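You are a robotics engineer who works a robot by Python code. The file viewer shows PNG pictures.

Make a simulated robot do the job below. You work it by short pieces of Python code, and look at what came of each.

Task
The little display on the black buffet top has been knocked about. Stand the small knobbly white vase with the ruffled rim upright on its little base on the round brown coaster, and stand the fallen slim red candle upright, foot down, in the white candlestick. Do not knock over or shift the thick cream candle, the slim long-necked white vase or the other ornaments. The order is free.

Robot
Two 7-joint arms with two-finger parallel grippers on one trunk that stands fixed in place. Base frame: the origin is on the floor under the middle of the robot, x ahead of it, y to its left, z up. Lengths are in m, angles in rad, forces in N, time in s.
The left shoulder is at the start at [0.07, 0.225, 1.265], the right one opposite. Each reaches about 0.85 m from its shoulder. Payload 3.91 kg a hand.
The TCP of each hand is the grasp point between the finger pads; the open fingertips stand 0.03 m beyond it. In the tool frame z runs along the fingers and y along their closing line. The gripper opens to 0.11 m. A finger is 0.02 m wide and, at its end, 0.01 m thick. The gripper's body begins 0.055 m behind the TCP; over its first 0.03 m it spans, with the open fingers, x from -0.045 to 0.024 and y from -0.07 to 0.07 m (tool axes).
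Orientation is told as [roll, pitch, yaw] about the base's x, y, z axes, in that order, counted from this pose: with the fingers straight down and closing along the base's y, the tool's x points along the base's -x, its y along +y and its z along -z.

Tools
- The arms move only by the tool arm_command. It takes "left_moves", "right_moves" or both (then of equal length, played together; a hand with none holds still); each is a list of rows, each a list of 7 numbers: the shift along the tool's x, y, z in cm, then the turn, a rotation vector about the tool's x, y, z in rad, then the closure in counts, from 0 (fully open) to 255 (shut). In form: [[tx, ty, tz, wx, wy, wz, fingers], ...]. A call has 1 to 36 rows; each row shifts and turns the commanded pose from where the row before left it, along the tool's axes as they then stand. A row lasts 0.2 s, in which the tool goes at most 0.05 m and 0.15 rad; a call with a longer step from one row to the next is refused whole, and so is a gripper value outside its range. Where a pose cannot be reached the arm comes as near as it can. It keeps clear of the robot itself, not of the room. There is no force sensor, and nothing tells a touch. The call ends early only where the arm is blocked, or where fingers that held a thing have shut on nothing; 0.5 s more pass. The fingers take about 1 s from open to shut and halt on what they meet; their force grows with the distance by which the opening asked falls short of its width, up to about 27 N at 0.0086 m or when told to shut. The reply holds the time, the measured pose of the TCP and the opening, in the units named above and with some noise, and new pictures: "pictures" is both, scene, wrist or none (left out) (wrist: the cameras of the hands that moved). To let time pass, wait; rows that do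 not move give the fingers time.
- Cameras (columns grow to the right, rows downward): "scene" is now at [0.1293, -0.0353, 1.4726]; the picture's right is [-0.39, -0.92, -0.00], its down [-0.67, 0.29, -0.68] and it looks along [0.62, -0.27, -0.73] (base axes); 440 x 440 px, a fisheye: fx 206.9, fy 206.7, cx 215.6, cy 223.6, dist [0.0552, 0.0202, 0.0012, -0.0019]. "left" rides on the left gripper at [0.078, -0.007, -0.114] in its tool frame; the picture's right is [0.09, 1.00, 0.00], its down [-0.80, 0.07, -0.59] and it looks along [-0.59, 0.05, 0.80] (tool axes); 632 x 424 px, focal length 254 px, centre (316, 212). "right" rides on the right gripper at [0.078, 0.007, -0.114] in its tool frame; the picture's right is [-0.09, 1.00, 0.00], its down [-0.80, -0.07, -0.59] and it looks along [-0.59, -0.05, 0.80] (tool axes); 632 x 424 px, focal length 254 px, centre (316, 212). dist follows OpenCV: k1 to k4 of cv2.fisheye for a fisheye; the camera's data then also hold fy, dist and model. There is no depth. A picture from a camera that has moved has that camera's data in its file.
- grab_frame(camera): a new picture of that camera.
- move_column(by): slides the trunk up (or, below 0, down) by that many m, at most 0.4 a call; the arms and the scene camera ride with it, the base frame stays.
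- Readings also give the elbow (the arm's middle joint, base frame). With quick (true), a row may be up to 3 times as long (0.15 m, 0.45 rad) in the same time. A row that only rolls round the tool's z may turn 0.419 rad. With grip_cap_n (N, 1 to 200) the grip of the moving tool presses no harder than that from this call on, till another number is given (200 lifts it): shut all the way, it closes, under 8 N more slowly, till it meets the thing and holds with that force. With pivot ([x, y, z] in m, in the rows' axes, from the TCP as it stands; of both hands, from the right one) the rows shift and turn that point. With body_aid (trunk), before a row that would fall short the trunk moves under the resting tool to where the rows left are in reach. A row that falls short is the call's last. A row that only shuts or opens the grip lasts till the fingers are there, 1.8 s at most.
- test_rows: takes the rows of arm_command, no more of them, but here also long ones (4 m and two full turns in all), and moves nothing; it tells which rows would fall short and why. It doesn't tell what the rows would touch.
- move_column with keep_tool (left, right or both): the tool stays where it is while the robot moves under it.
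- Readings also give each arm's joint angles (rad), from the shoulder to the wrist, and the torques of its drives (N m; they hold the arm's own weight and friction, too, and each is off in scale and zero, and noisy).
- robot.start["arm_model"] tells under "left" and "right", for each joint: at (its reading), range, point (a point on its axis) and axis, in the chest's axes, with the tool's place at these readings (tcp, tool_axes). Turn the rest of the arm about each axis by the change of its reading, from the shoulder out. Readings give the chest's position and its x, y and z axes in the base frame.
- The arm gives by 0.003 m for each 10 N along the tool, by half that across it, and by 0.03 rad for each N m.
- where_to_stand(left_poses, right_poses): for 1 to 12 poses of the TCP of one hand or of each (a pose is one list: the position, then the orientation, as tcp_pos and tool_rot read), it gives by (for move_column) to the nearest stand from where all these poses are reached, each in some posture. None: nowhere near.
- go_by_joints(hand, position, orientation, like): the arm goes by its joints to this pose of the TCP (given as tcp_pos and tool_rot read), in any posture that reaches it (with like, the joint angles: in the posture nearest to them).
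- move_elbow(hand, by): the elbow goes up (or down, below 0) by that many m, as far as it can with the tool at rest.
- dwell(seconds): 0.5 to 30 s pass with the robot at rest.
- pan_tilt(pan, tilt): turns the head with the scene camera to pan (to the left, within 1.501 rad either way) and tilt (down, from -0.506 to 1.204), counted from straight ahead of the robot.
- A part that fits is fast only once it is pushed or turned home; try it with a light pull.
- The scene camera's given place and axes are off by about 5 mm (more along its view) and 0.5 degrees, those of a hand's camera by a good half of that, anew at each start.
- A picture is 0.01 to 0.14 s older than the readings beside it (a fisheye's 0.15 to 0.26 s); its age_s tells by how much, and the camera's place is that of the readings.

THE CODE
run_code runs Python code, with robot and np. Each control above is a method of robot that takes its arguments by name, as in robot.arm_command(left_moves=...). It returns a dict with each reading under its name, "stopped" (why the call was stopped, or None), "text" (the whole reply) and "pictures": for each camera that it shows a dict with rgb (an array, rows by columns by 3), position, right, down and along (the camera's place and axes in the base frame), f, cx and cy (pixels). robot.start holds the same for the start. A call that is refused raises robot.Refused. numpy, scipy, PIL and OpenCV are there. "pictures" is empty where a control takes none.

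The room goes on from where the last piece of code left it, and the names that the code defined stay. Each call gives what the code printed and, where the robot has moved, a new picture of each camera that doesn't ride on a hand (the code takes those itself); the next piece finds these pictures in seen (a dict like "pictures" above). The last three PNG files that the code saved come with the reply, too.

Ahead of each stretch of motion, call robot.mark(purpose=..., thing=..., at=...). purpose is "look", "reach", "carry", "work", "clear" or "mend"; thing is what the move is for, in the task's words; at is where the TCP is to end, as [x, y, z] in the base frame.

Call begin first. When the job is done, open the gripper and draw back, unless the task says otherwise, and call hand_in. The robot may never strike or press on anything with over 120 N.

Request:
begin()

```text
The code runs in /workdir/runs/start0.
time: 0.0
left_tcp_pos: [0.438, -0.0764, 1.3675]
left_tool_rot: [0.001, 0.003, -0.001]
left_finger_gap: 0.1099
left_joint angles: [2.902, -0.201, -2.449, 1.276, -0.182, 1.553, -2.606]
left_joint torques: [8.25, 10.48, 1.19, -7.29, 0.02, 0.01, -0.16]
left_elbow: [0.1537, 0.1521, 1.5428]
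right_tcp_pos: [0.3254, -0.4279, 1.2787]
right_tool_rot: [0.002, -0.003, 0.001]
right_finger_gap: 0.1096
right_joint angles: [0.267, 2.562, -0.066, 1.911, -1.463, 0.99, 1.791]
right_joint torques: [5.41, 7.86, 5.05, -6.08, 0.0, -0.02, 0.01]
right_elbow: [0.0216, -0.3901, 1.5102]
trunk travel left (down, up): [-0.76, 0.18]
chest position: [0.0039, -0.0028, 1.2659]
chest axes: [[1.0, 0.0, -0.0026], [0.0, 1.0, 0.002], [0.0026, -0.002, 1.0]]
head pan, tilt: [-0.405, 0.82]
at 0 s; pictures: scene
```

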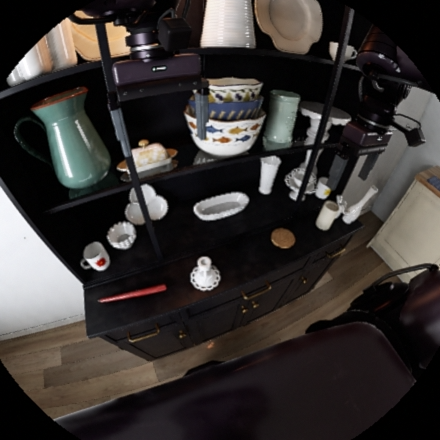

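```python
from PIL import Image
import cv2
print(robot.start.keys())
print(robot.start['arm_model'])
P={}
for c in ['scene','left','right']:
    r=robot.grab_frame(camera=c)
    P[c]=r['pictures'][c]
    print({k:v for k,v in P[c].items() if k!='rgb'})
    im=Image.fromarray(P[c]['rgb'])
    im.resize((im.width*3 if c=='scene' else im.width*2,im.height*3 if c=='scene' else im.height*2),Image.LANCZOS).save(c+'0.png')
```

```text
dict_keys(['stopped', 'text', 'time', 'left_tcp_pos', 'left_tool_rot', 'left_finger_gap', 'left_joint angles', 'left_joint torques', 'left_elbow', 'right_tcp_pos', 'right_tool_rot', 'right_finger_gap', 'right_joint angles', 'right_joint torques', 'right_elbow', 'trunk travel left (down, up)', 'chest position', 'chest axes', 'head pan, tilt', 'pictures', 'arm_model'])
{'left': {'at': [2.90196, -0.20054, -2.44852, 1.27549, -0.18082, 1.55369, -2.60543], 'range': [[-1.15192, 2.96706], [-0.40143, 2.56563], [-2.56563, 2.56563], [0.03491, 2.51327], [-1.46608, 1.46608], [-2.00713, 2.00713], [-3.00197, 3.00197]], 'point': [[0.0667, 0.1576, 0.0], [0.0667, 0.2276, -0.0001], [0.0874, 0.2098, 0.0857], [0.1501, 0.1559, 0.2797], [0.3651, -0.0315, 0.2962], [0.4296, -0.0698, 0.2952], [0.4298, -0.0699, 0.2402]], 'axis': [[0.0, -1.0, 0.002], [-0.972, 0.0005, 0.2348], [-0.2301, 0.1972, -0.953], [0.6571, 0.7538, -0.0027], [-0.0112, 0.0062, -0.9999], [0.5107, 0.8597, -0.0004], [-0.0036, 0.0025, 1.0]], 'slides': [False, False, False, False, False, False, False], 'tcp': [0.4303, -0.0703, 0.1052], 'tool_axes': [[-1.0, -0.0002, -0.0036], [-0.0002, 1.0, -0.0025], [0.0036, -0.0025, -1.0]]}, 'right': {'at': [0.26651, 2.56145, -0.0672, 1.91026, -1.46328, 0.98943, 1.79071], 'range': [[-1.15192, 2.96706], [-0.40143, 2.56563], [-2.56563, 2.56563], [0.03491, 2.51327], [-1.46608,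 1.46608], [-2.00713, 2.00713], [-3.00197, 3.00197]], 'point': [[0.0667, -0.1524, 0.0007], [0.0667, -0.2224, 0.0008], [0.0467, -0.2716, 0.0735], [0.0194, -0.3875, 0.2476], [0.3039, -0.3613, 0.2496], [0.3179, -0.4225, 0.2086], [0.3183, -0.4227, 0.1536]], 'axis': [[0.0, -1.0, 0.002], [-0.964, -0.0005, -0.2659], [-0.2224, -0.5465, 0.8074], [-0.0807, 0.8356, 0.5434], [0.1138, -0.5338, 0.8379], [0.9758, 0.2184, 0.0066], [0.0073, -0.0025, -1.0]], 'slides': [False, False, False, False, False, False, False], 'tcp': [0.3193, -0.423, 0.0186], 'tool_axes': [[-1.0, -0.0003, -0.0073], [-0.0003, 1.0, -0.0025], [0.0073, -0.0025, -1.0]]}}
{'position': array([ 0.1293, -0.0353,  1.4726]), 'right': array([-3.946e-01, -9.189e-01, -8.000e-04]), 'down': array([-0.6743,  0.2902, -0.6791]), 'along': array([ 0.6242, -0.2674, -0.7341]), 'f': 206.9, 'cx': 215.6, 'cy': 223.6, 'fy': 206.7, 'dist': array([ 0.0552,  0.0202,  0.0012, -0.0019]), 'model': 'fisheye', 'age_s': 0.169}
{'position': array([ 0.3592, -0.083 ,  1.4811]), 'right': array([-0.0878,  0.9961,  0.0014]), 'down': array([0.8023, 0.0699, 0.5928]), 'along': array([ 0.5905,  0.0532, -0.8053]), 'f': 254.3, 'cx': 316.0, 'cy': 212.0, 'age_s': 0.043}
{'position': array([ 0.2477, -0.4204,  1.3917]), 'right': array([0.0874, 0.9961, 0.0018]), 'down': array([ 0.7996, -0.0712,  0.5962]), 'along': array([ 0.5942, -0.0507, -0.8028]), 'f': 254.3, 'cx': 316.0, 'cy': 212.0, 'age_s': 0.046}
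at 0 s; pictures: scene0.png, left0.png, right0.png
```

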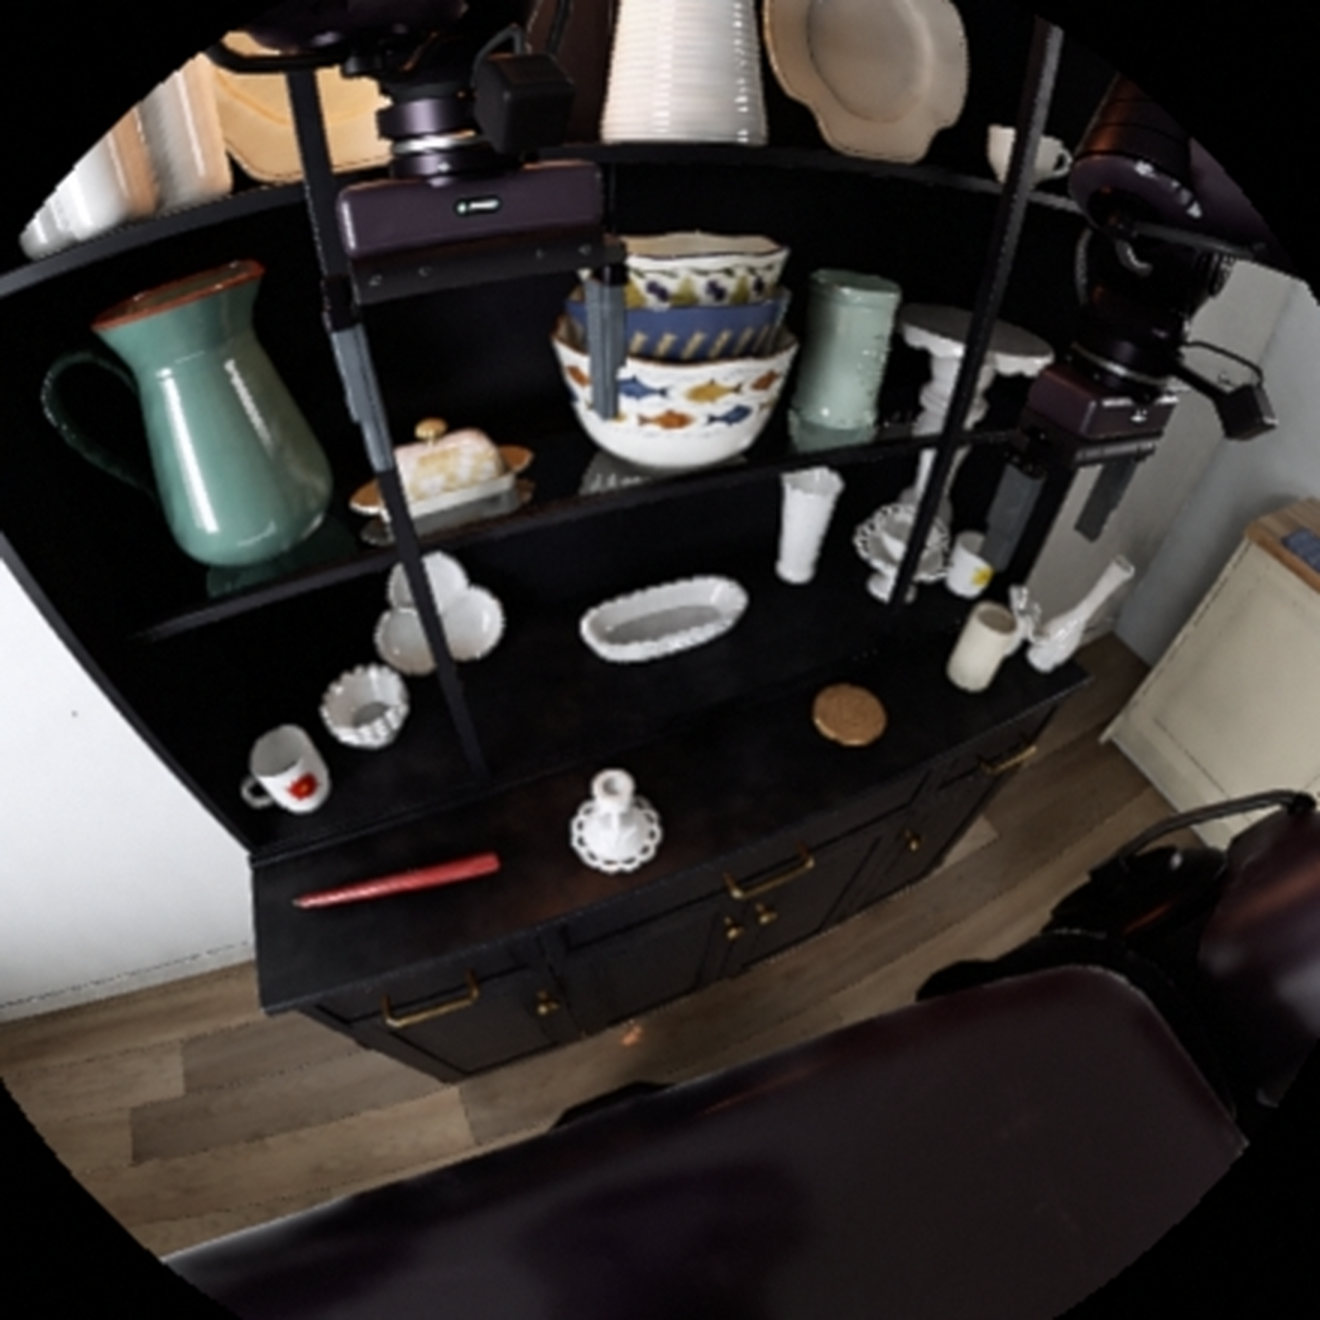

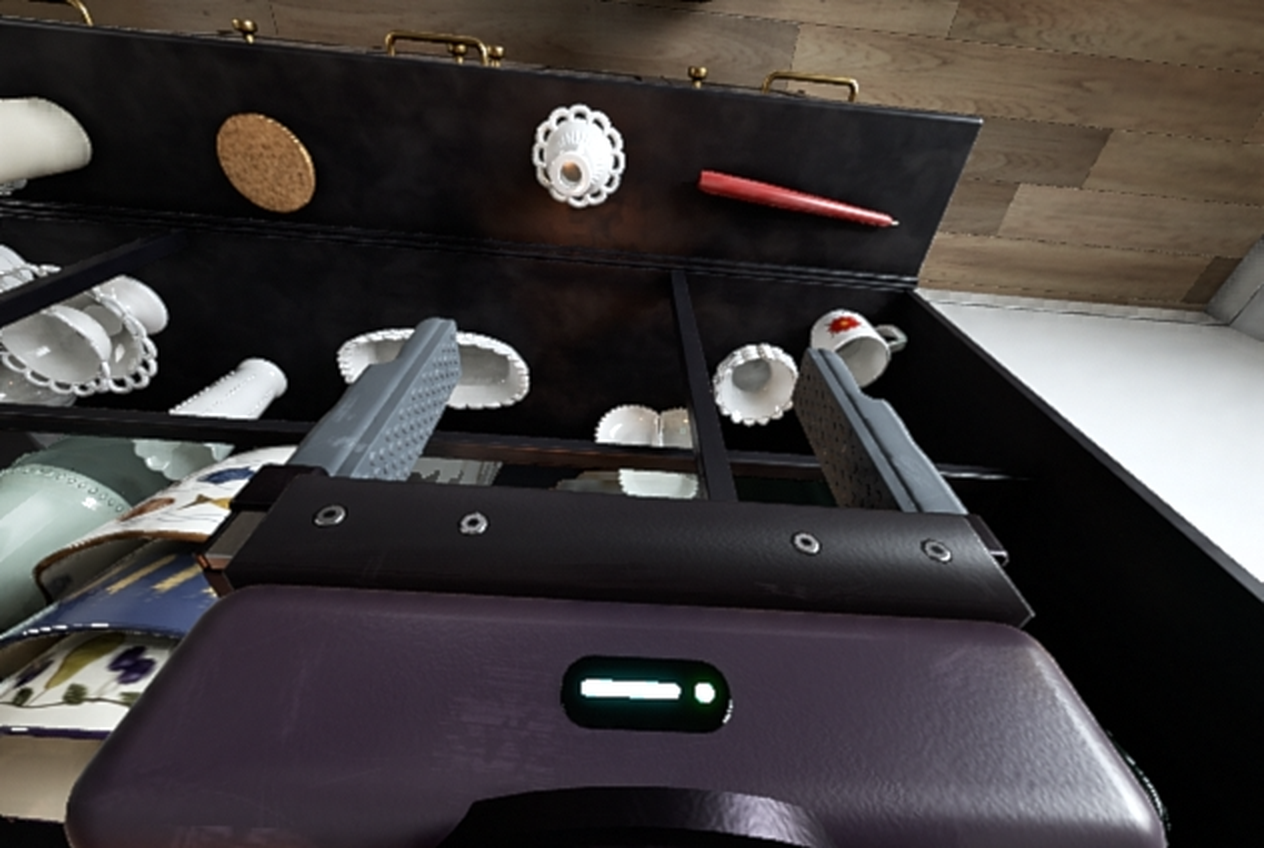

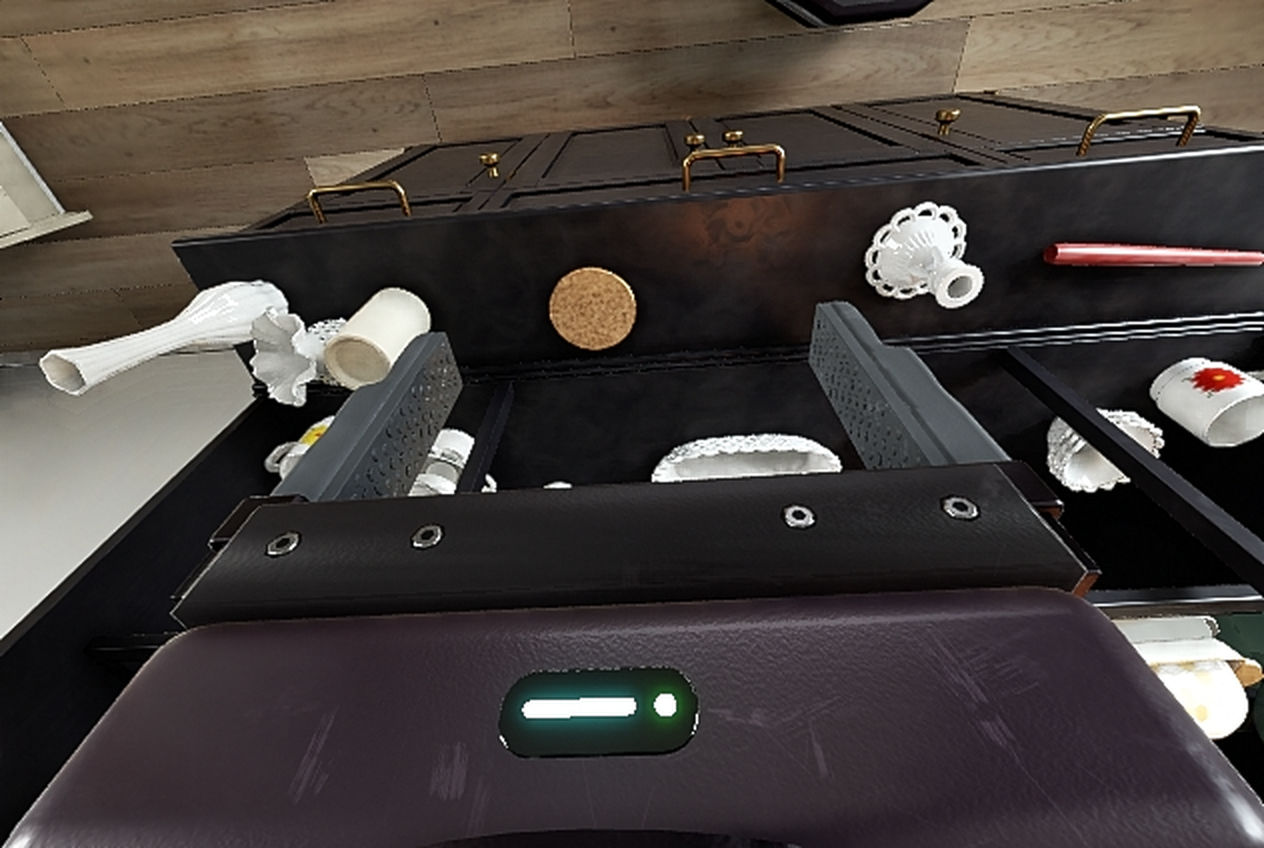

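```python
from scipy.spatial.transform import Rotation as Rot
from PIL import ImageDraw
def ray(p,u,v):
    if p.get('model')=='fisheye':
        K=np.array([[p['f'],0,p['cx']],[0,p['fy'],p['cy']],[0,0,1]])
        x,y=cv2.fisheye.undistortPoints(np.array([[[u,v]]],float),K,np.array(p['dist'],float))[0,0]
    else:
        x,y=(u-p['cx'])/p['f'],(v-p['cy'])/p['f']
    d=x*p['right']+y*p['down']+p['along']
    return np.array(p['position']),d/np.linalg.norm(d)
def proj(p,X):
    X=np.atleast_2d(X)-p['position']
    c=np.stack([X@p['right'],X@p['down'],X@p['along']],1)
    if p.get('model')=='fisheye':
        r=np.hypot(c[:,0],c[:,1]); th=np.arctan2(r,c[:,2]); k=p['dist']
        td=th*(1+k[0]*th**2+k[1]*th**4+k[2]*th**6+k[3]*th**8)
        return np.stack([p['cx']+p['f']*td*c[:,0]/r,p['cy']+p['fy']*td*c[:,1]/r],1)
    return np.stack([p['cx']+p['f']*c[:,0]/c[:,2],p['cy']+p['f']*c[:,1]/c[:,2]],1)
def tri(*obs):
    A=np.zeros((3,3));b=np.zeros(3);rs=[]
    for p,u,v in obs:
        o,d=ray(p,u,v);M=np.eye(3)-np.outer(d,d);A+=M;b+=M@o;rs.append((o,M))
    X=np.linalg.solve(A,b)
    return X.round(4),[round(float(np.linalg.norm(M@(X-o))),4) for o,M in rs]
def onz(p,u,v,z):
    o,d=ray(p,u,v);return (o+d*(z-o[2])/d[2]).round(4)
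def crop(p,box,s,name,gamma=1.0,marks=None,step=10):
    a=p['rgb'].astype(float)/255
    a=(a**gamma*255).astype(np.uint8)
    x0,y0,x1,y1=box
    im=Image.fromarray(a).crop(box).resize(((x1-x0)*s,(y1-y0)*s),Image.BICUBIC)
    d=ImageDraw.Draw(im)
    for x in range((x0//step+1)*step,x1,step):
        X=(x-x0+.5)*s; d.line([X,0,X,8],fill=(255,255,0)); d.text((X+2,8),str(x),fill=(255,255,0))
    for y in range((y0//step+1)*step,y1,step):
        Y=(y-y0+.5)*s; d.line([0,Y,8,Y],fill=(255,255,0)); d.text((10,Y-5),str(y),fill=(255,255,0))
    for x in range((x0//step+1)*step,x1,step):
        for y in range((y0//step+1)*step,y1,step):
            X=(x-x0+.5)*s;Y=(y-y0+.5)*s; d.ellipse([X-1,Y-1,X+1,Y+1],fill=(0,255,255))
    if marks is not None:
        for (u,v) in marks:
            X=(u-x0+.5)*s;Y=(v-y0+.5)*s; d.ellipse([X-1.5,Y-1.5,X+1.5,Y+1.5],fill=(0,255,0))
    im.save(name)
crop(P['right'],(0,100,240,240),6,'a.png',0.7)
crop(P['scene'],(260,160,400,270),9,'b.png',0.7)
crop(P['left'],(250,30,500,160),6,'c.png',0.7)
```

```text
at 0 s; pictures: a.png, b.png, c.png
```

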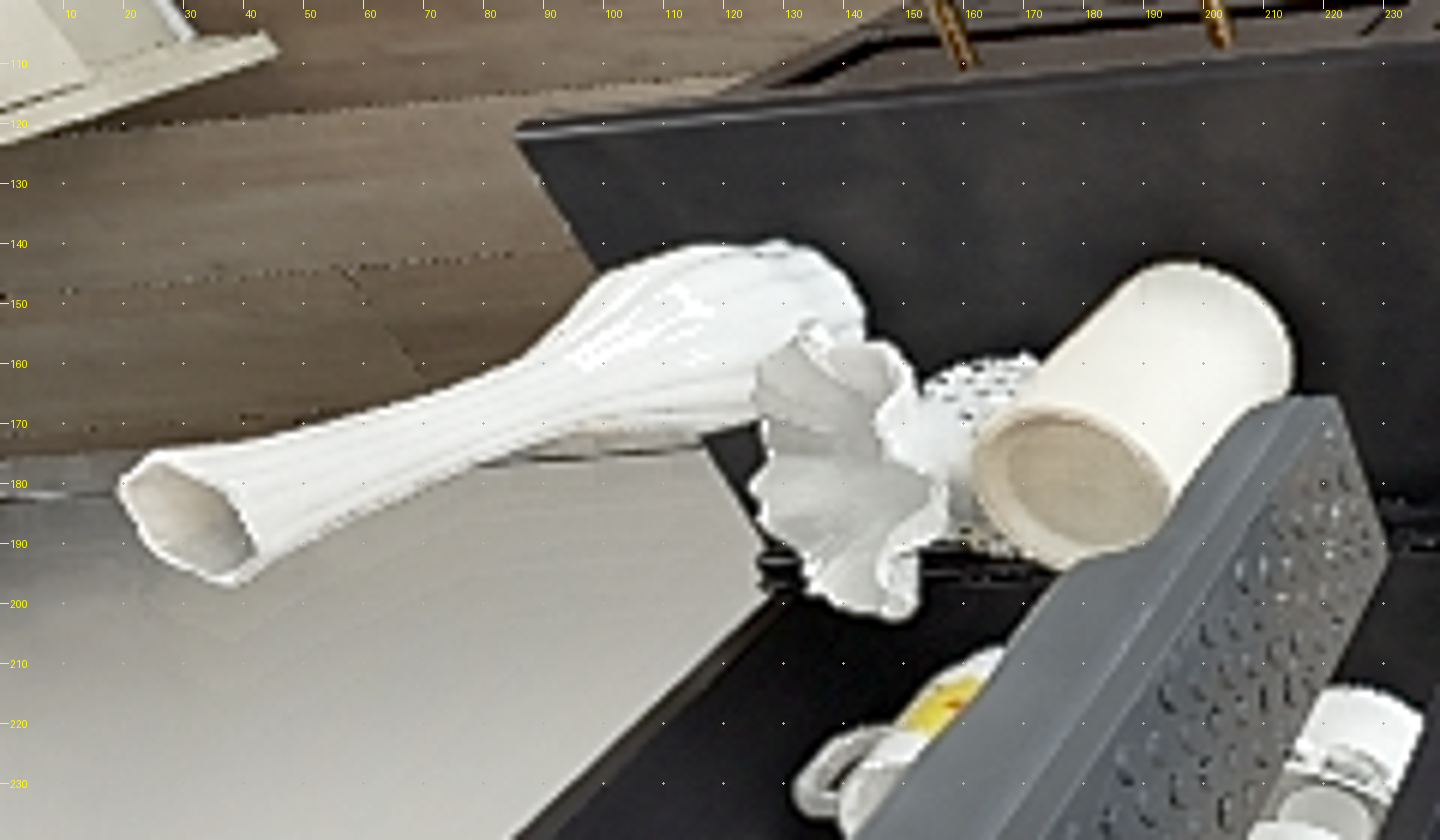

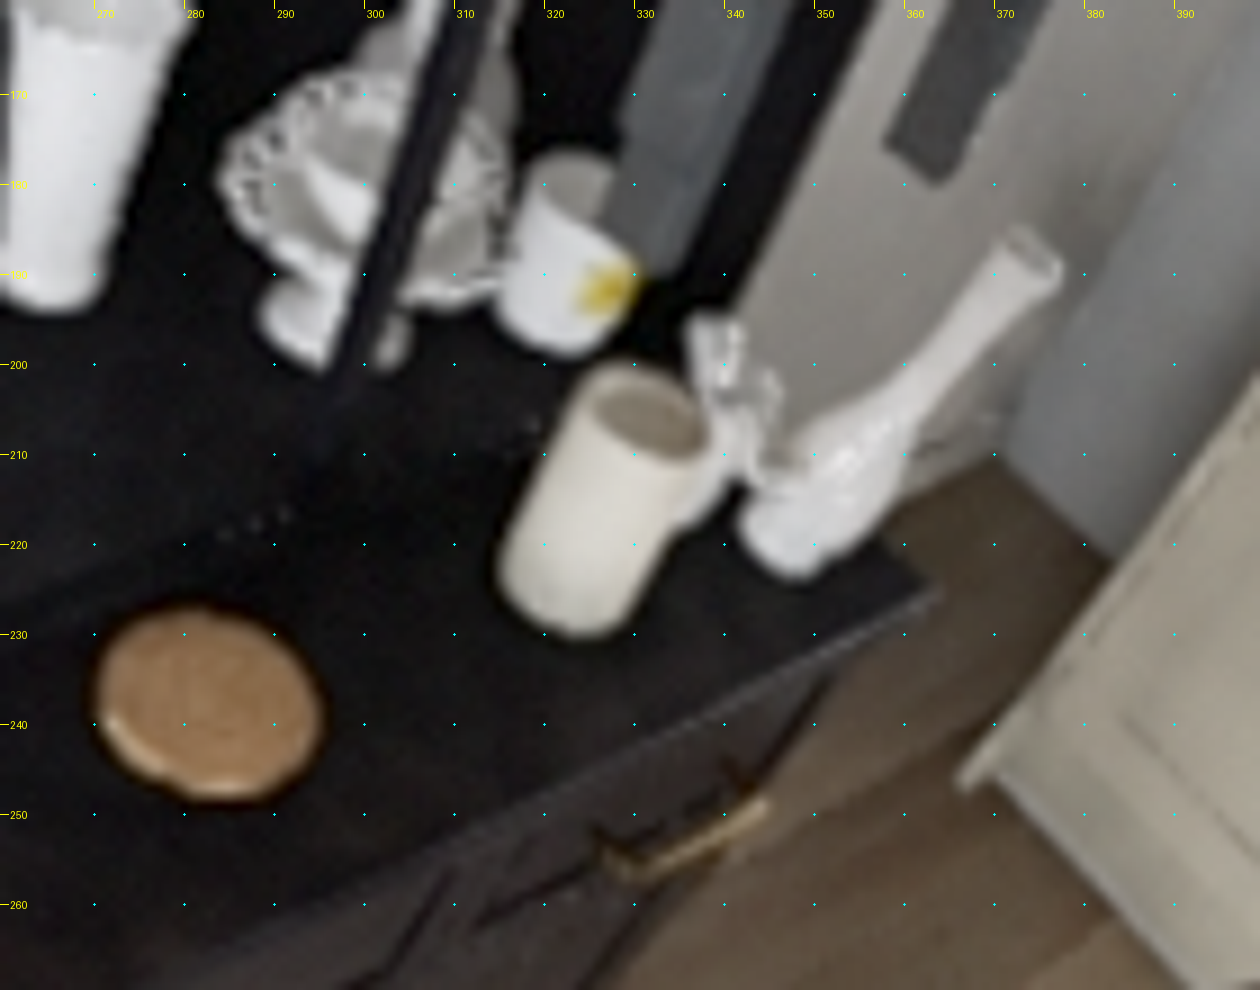

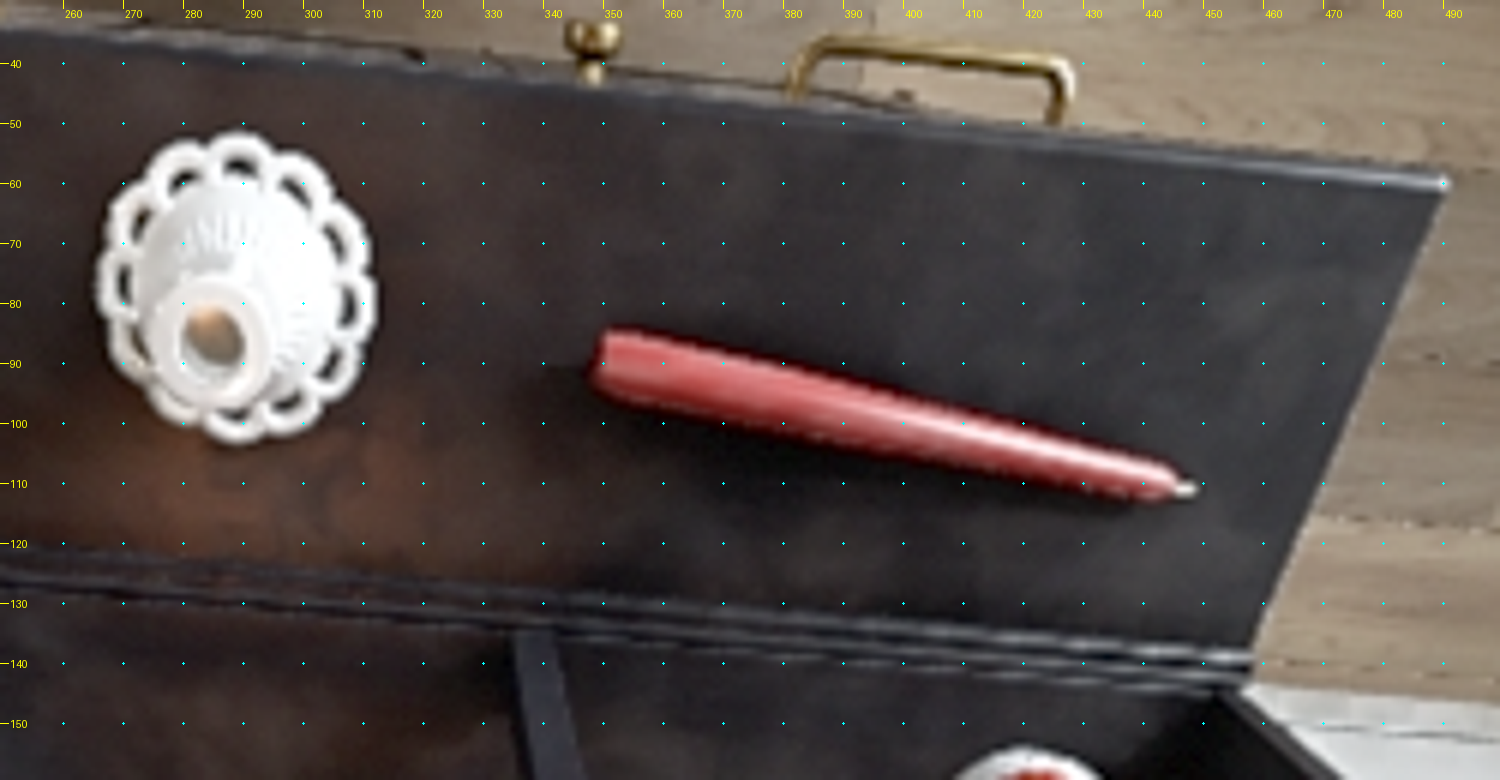

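```python
crop(P['right'],(410,70,632,190),6,'a.png',0.7)
crop(P['scene'],(70,230,240,350),8,'b.png',0.7)
crop(P['left'],(0,10,220,170),6,'c.png',0.7)
S,L,R=P['scene'],P['left'],P['right']
print('coaster',tri((S,282.7,237.5),(L,132.7,81),(R,296,154)))
print('coaster LR',tri((L,132.7,81),(R,296,154)))
print('hole',tri((S,204,262),(L,285,85.5),(R,479,143)))
print('hole LR',tri((L,285,85.5),(R,479,143)))
print('foot',tri((S,165.5,287),(L,349,90),(R,523,127)))
print('corner R',tri((S,364,225.5),(R,86,121)))
print('corner L',tri((S,87.5,336),(L,490.5,60)))
print('cream top',tri((S,331.5,205.5),(R,178,180)))
print('slim top',tri((S,374,188),(R,31,185.5)))
print('knob top',tri((S,343,204),(R,138,179)))
```

```text
coaster (array([ 0.4948, -0.4899,  0.8314]), [0.0004, 0.0052, 0.0053])
coaster LR (array([ 0.4951, -0.4899,  0.8305]), [0.0052, 0.0052])
hole (array([ 0.4555, -0.1341,  0.9351]), [0.0023, 0.0039, 0.0028])
hole LR (array([ 0.4565, -0.133 ,  0.9346]), [0.0032, 0.0032])
foot (array([0.4671, 0.0043, 0.8463]), [0.0033, 0.0053, 0.0034])
corner R (array([ 0.377 , -0.9327,  0.8275]), [0.0026, 0.0026])
corner L (array([0.3873, 0.3053, 0.8293]), [0.0022, 0.0022])
cream top (array([ 0.4813, -0.7203,  0.9389]), [0.0035, 0.0035])
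slim top (array([ 0.4189, -0.8919,  1.0387]), [0.0031, 0.0031])
knob top (array([ 0.4838, -0.8211,  0.9134]), [0.003, 0.003])
at 0 s; pictures: a.png, b.png, c.png
```

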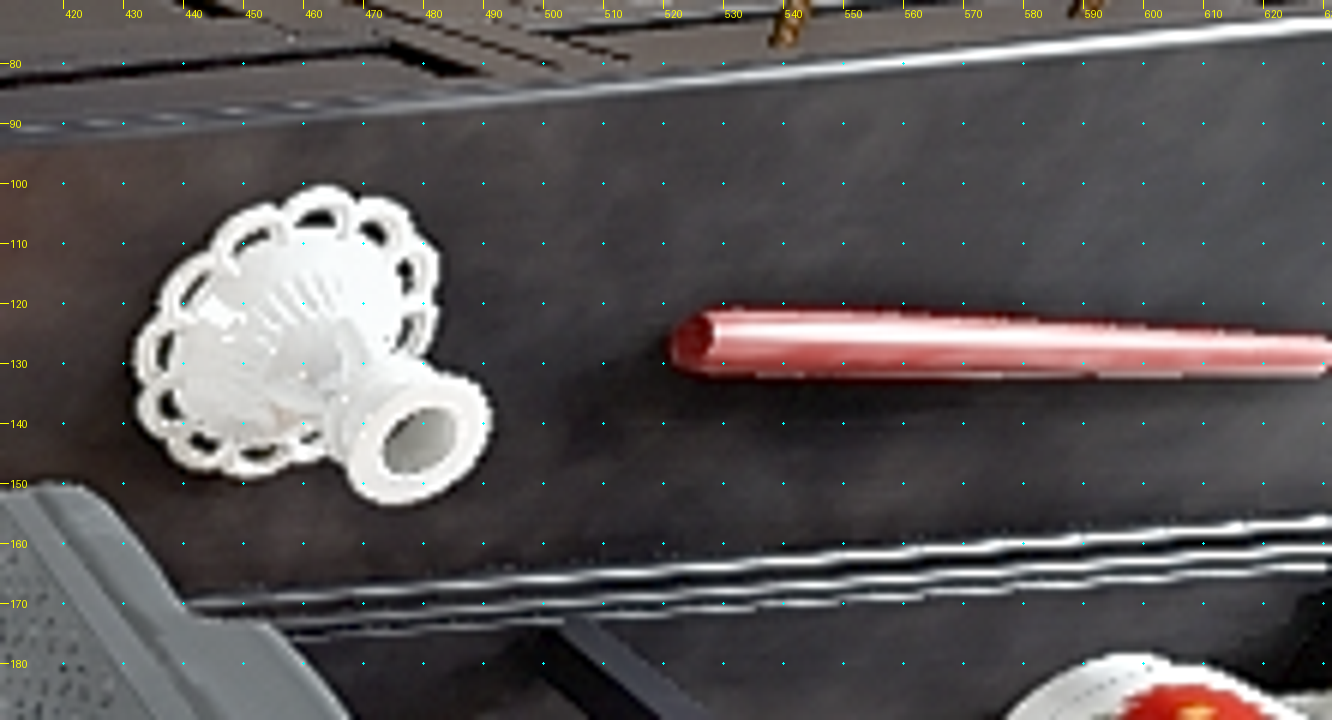

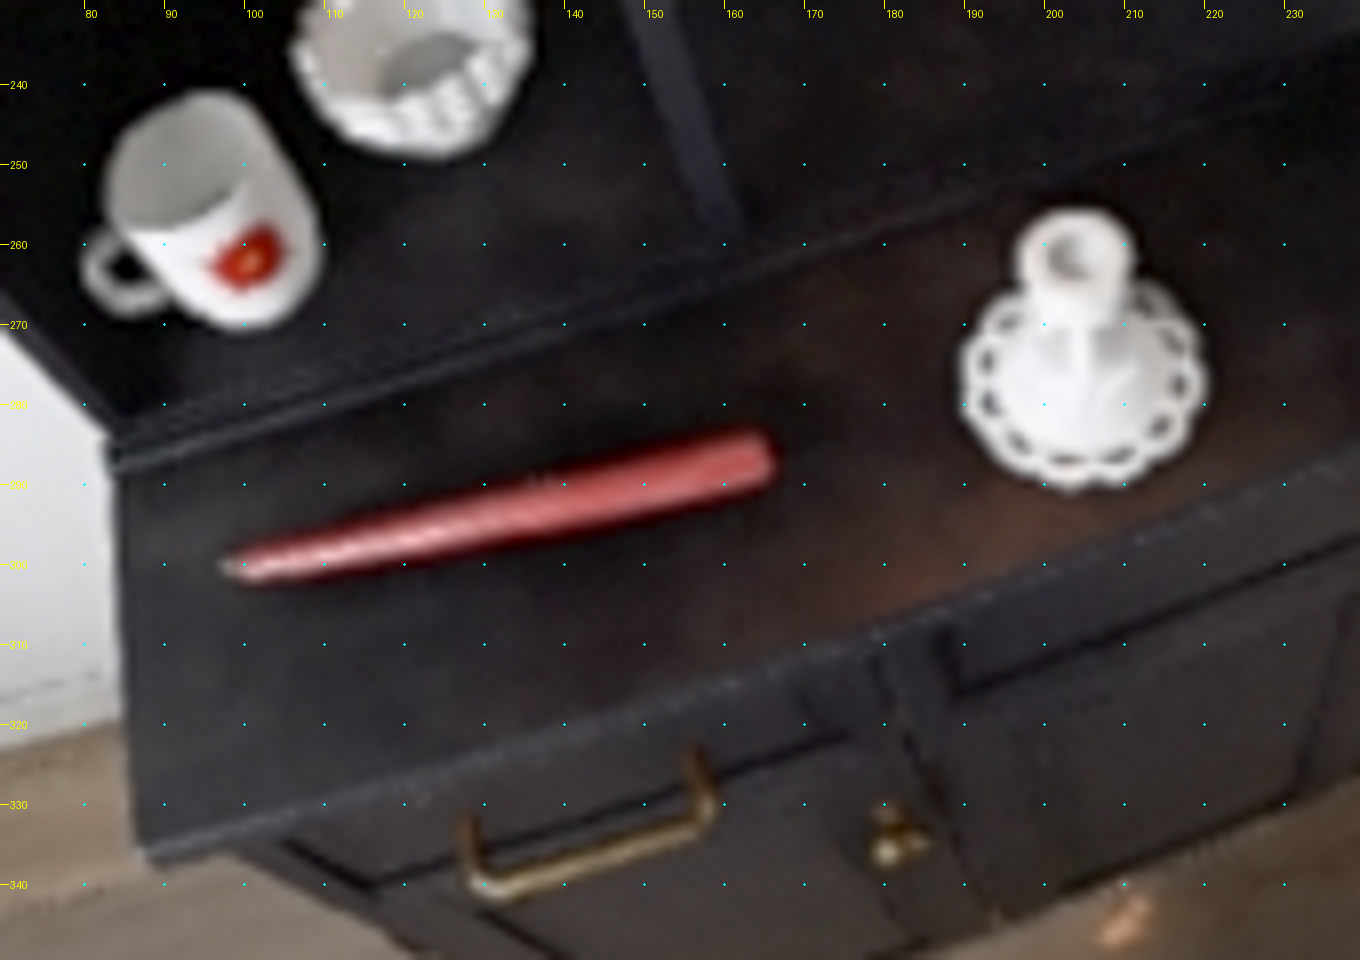

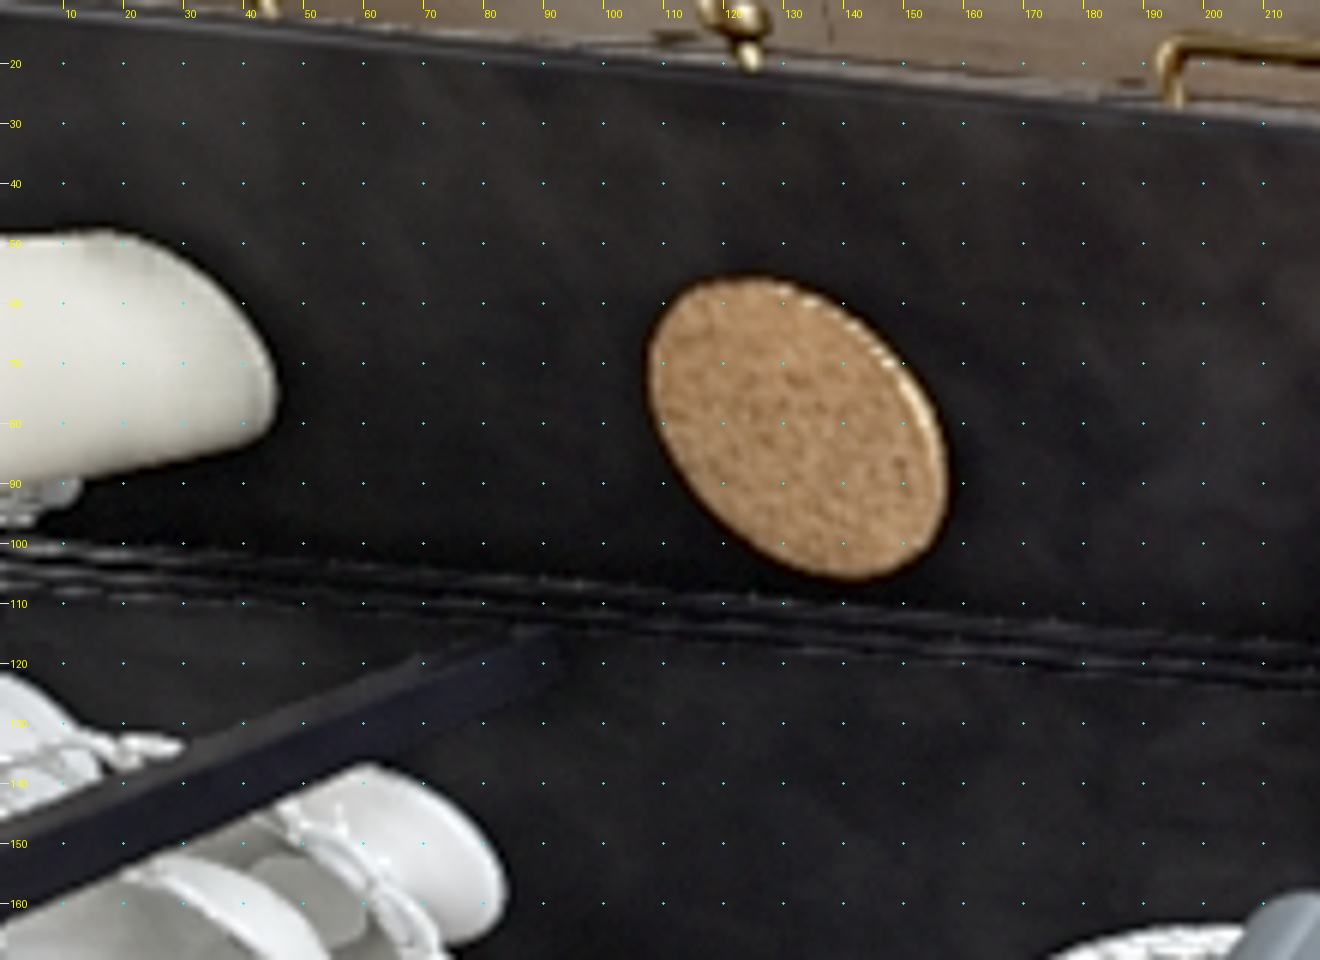

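```python
ZT=0.829
for n,p,u,v in [('back L',L,458,139),('back L2',L,456,144),('back mid',L,260,122),('back r',L,10,100),('post',L,339,135),('post2',L,88,115),('frontL',L,490,60),('front',L,260,37),('front',L,100,20),
  ('R back',R,450,169),('R back',R,620,156),('R back',R,127,191),('R front',R,86,121),('R front',R,600,76)]:
    print(n,onz(p,u,v,ZT))
print('tip',tri((S,97.5,300.3),(L,448.5,111)))
print('foot',tri((S,165.5,286.6),(L,349.5,89.8),(R,524.5,126.5)))
for z in (0.835,0.84,0.845):
    print(z,onz(L,349.5,89.8,z),onz(R,524.5,126.5,z),onz(S,165.5,286.6,z),onz(L,445,110,z-.005),onz(S,99.5,300,z-.005))
print('base',tri((S,204.8,277.5),(L,288.7,77.5),(R,457,124.5)))
print('post top', tri((S,131,160),(L,360,248)))
def ortho(p,z,xr,yr,res=0.001,gamma=0.7):
    xs=np.arange(xr[1],xr[0],-res);ys=np.arange(yr[1],yr[0],-res)
    Y,X=np.meshgrid(ys,xs)
    uv=proj(p,np.stack([X.ravel(),Y.ravel(),np.full(X.size,z)],1)).reshape(*X.shape,2).astype(np.float32)
    a=cv2.remap(p['rgb'],uv[...,0],uv[...,1],cv2.INTER_CUBIC)
    return ((a/255.)**gamma*255).astype(np.uint8)
ims=[ortho(p,ZT,(0.33,0.63),(-1.0,0.35)) for p in (L,R,S)]
Image.fromarray(np.vstack(ims)).save('a.png')
crop(S,(0,0,440,440),3,'b.png',0.5,step=20)
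```

```text
back L [0.5674 0.3113 0.829 ]
back L2 [0.581  0.3117 0.829 ]
back mid [ 0.5685 -0.2056  0.829 ]
back r [ 0.5685 -0.8011  0.829 ]
post [ 0.5841 -0.0021  0.829 ]
post2 [ 0.5885 -0.6302  0.829 ]
frontL [0.3878 0.307  0.829 ]
front [ 0.3902 -0.1981  0.829 ]
front [ 0.3901 -0.5227  0.829 ]
R back [ 0.5625 -0.1173  0.829 ]
R back [0.5632 0.2774 0.829 ]
R back [ 0.5531 -0.9381  0.829 ]
R front [ 0.3743 -0.9324  0.829 ]
R front [0.3805 0.1323 0.829 ]
tip (array([0.4973, 0.2484, 0.843 ]), [0.0023, 0.0023])
foot (array([0.4655, 0.0042, 0.8505]), [0.003, 0.0055, 0.004])
0.835 [0.4738 0.0064 0.835 ] [0.4683 0.0186 0.835 ] [0.4712 0.0031 0.835 ] [0.4992 0.2483 0.83  ] [0.5026 0.244  0.83  ]
0.84 [0.473  0.0057 0.84  ] [0.4663 0.0146 0.84  ] [0.4685 0.0028 0.84  ] [0.4981 0.2458 0.835 ] [0.4997 0.2418 0.835 ]
0.845 [0.4721 0.005  0.845 ] [0.4644 0.0107 0.845 ] [0.4659 0.0025 0.845 ] [0.4971 0.2433 0.84  ] [0.4968 0.2396 0.84  ]
base (array([ 0.4543, -0.1331,  0.8379]), [0.0016, 0.0061, 0.0049])
post top (array([ 0.5728, -0.0135,  1.2544]), [0.0045, 0.0045])
at 0 s; pictures: a.png, b.png
```

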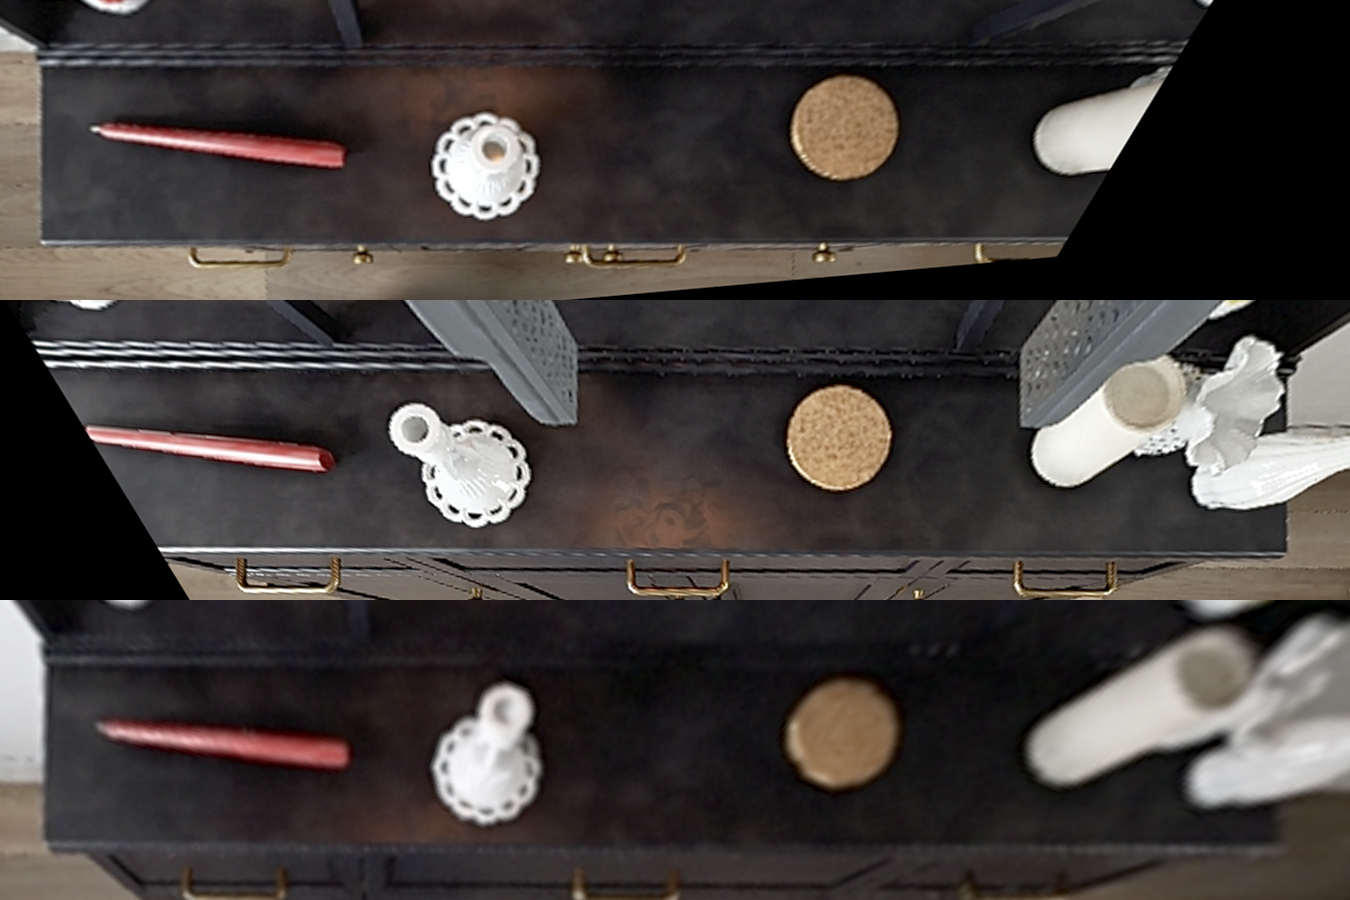

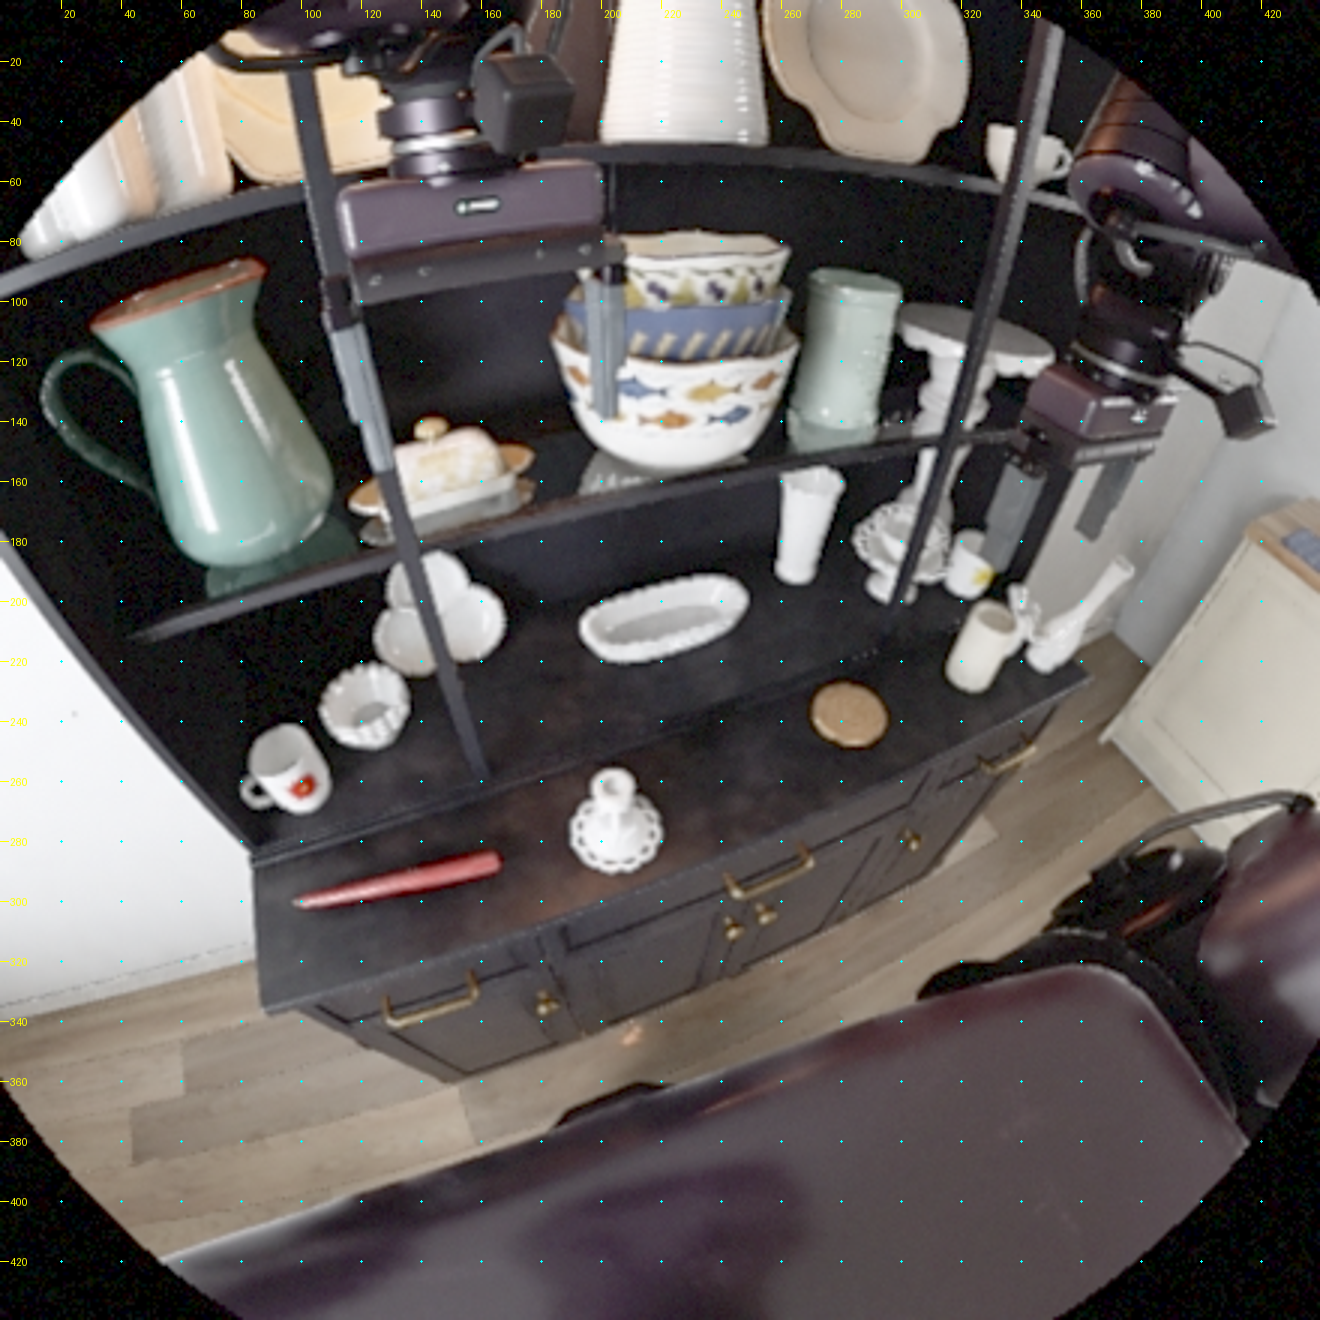

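```python
from scipy.optimize import least_squares
from scipy.spatial.transform import Slerp
R0=np.diag([-1.,1,-1])
def rpy2R(r): return Rot.from_euler('xyz',r).as_matrix()@R0
def R2rpy(M): return Rot.from_matrix(M@R0.T).as_euler('xyz')
def unit(v): v=np.array(v,float); return v/np.linalg.norm(v)
def Rzx(z,x):
    z=unit(z);x=np.array(x,float);x=unit(x-z*(x@z));return np.stack([x,np.cross(z,x),z],1)
AM=robot.start['arm_model']
def fk(h,q,cp,ca=None):
    m=AM[h];Rr=np.eye(3);t=np.zeros(3);pts=[]
    ca=np.array(robot.start['chest axes']).T if ca is None else np.array(ca).T
    for i in range(7):
        p=np.array(m['point'][i]);a=unit(m['axis'][i])
        pts.append(Rr@p+t)
        Ri=Rot.from_rotvec(a*(q[i]-m['at'][i])).as_matrix()
        t=t+Rr@(p-Ri@p);Rr=Rr@Ri
    T=Rr@np.array(m['tcp'])+t;M=Rr@np.array(m['tool_axes']).T
    return ca@T+cp,ca@M,np.array(pts)@ca.T+cp
def ik(h,p,M,q0,cp,w=0.002):
    rg=np.array(AM[h]['range']);q0=np.clip(q0,rg[:,0]+1e-3,rg[:,1]-1e-3)
    def f(q):
        T,Mm,_=fk(h,q,cp)
        return np.r_[T-p,0.2*Rot.from_matrix(Mm@M.T).as_rotvec(),w*(q-q0)]
    s=least_squares(f,q0,bounds=(rg[:,0],rg[:,1]),max_nfev=60)
    return s.x,np.linalg.norm(s.fun[:6])
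st=robot.start
cp=np.array(st['chest position'])
np.set_printoptions(precision=4,suppress=True,linewidth=160)
for h in ('left','right'):
    print(fk(h,st[h+'_joint angles'],cp))
    print(fk(h,np.zeros(7),cp))
def pose(p,M): return [float(x) for x in np.r_[p,R2rpy(M)]]
cd=unit([0.028,0.238,0])
Mg=Rzx([0,0,-1],cd)
print(robot.where_to_stand(left_poses=[pose([0.476,0.065,0.862],Mg),pose([0.44,-0.12,1.0],Rzx([.8,-.6,0],[0,0,1])),pose([0.436,-0.133,1.0],Rzx([1,0,0],[0,0,1]))])['text'])
for z in ([0,0,-1],[.2,-.3,-1],[.4,-.6,-1],[0,-1,-1],[1,0,0],[1,0,-.5],[1,-.3,-.5],[1,-.5,-.5]):
    print(z,robot.where_to_stand(right_poses=[pose([0.484,-0.81,0.9],Rzx(z,[0.1,0,1]))])['text'])
```

```text
(array([ 0.4347, -0.0732,  1.3695]), array([[-1.    , -0.0012,  0.0014],
       [-0.0011,  1.    ,  0.0001],
       [-0.0014,  0.0001, -1.    ]]), array([[ 0.0706,  0.1548,  1.266 ],
       [ 0.0706,  0.2248,  1.2661],
       [ 0.0915,  0.2068,  1.3518],
       [ 0.1547,  0.1524,  1.5455],
       [ 0.3698, -0.035 ,  1.5608],
       [ 0.4344, -0.0732,  1.5595],
       [ 0.4345, -0.0731,  1.5045]]))
(array([0.0706, 0.2246, 0.416 ]), array([[-1.    , -0.0002, -0.0001],
       [-0.0002,  1.    , -0.0001],
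       [ 0.0001, -0.0001, -1.    ]]), array([[0.0706, 0.1548, 1.266 ],
       [0.0706, 0.2248, 1.266 ],
       [0.0706, 0.2248, 1.176 ],
       [0.0906, 0.2247, 0.966 ],
       [0.0706, 0.2248, 0.681 ],
       [0.0706, 0.2248, 0.606 ],
       [0.0706, 0.2247, 0.551 ]]))
(array([ 0.3233, -0.4254,  1.2831]), array([[-1.    , -0.0015,  0.0053],
       [-0.0015,  1.    , -0.0008],
       [-0.0053, -0.0008, -1.    ]]), array([[ 0.0706, -0.1552,  1.2661],
       [ 0.0706, -0.2252,  1.2661],
       [ 0.0507, -0.2745,  1.3388],
       [ 0.0238, -0.3906,  1.5128],
       [ 0.3083, -0.3641,  1.5142],
       [ 0.3223, -0.4252,  1.4731],
       [ 0.3226, -0.4253,  1.4181]]))
(array([ 0.0706, -0.2252,  0.4161]), array([[-1.    , -0.0001,  0.0001],
       [-0.0001,  1.    , -0.    ],
       [-0.0001, -0.    , -1.    ]]), array([[ 0.0706, -0.1552,  1.2661],
       [ 0.0706, -0.2252,  1.2661],
       [ 0.0706, -0.2252,  1.176 ],
       [ 0.0906, -0.2252,  0.9661],
       [ 0.0705, -0.2252,  0.6811],
       [ 0.0706, -0.2252,  0.6061],
       [ 0.0706, -0.2252,  0.5511]]))
code5:37: UserWarning: Gimbal lock detected. Setting third angle to zero since it is not possible to uniquely determine all angles.
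  print(robot.where_to_stand(left_poses=[pose([0.476,0.065,0.862],Mg),pose([0.44,-0.12,1.0],Rzx([.8,-.6,0],[0,0,1])),pose([0.436,-0.133,1.0],Rzx([1,0,0],[0,0,1]))])['text'])
by: 0.0
[0, 0, -1] by: None
[0.2, -0.3, -1] by: None
[0.4, -0.6, -1] by: -0.2
[0, -1, -1] by: -0.2
code5:39: UserWarning: Gimbal lock detected. Setting third angle to zero since it is not possible to uniquely determine all angles.
  print(z,robot.where_to_stand(right_poses=[pose([0.484,-0.81,0.9],Rzx(z,[0.1,0,1]))])['text'])
[1, 0, 0] by: -0.4
[1, 0, -0.5] by: None
[1, -0.3, -0.5] by: -0.2
[1, -0.5, -0.5] by: -0.3
at 0 s; pictures: scene
```

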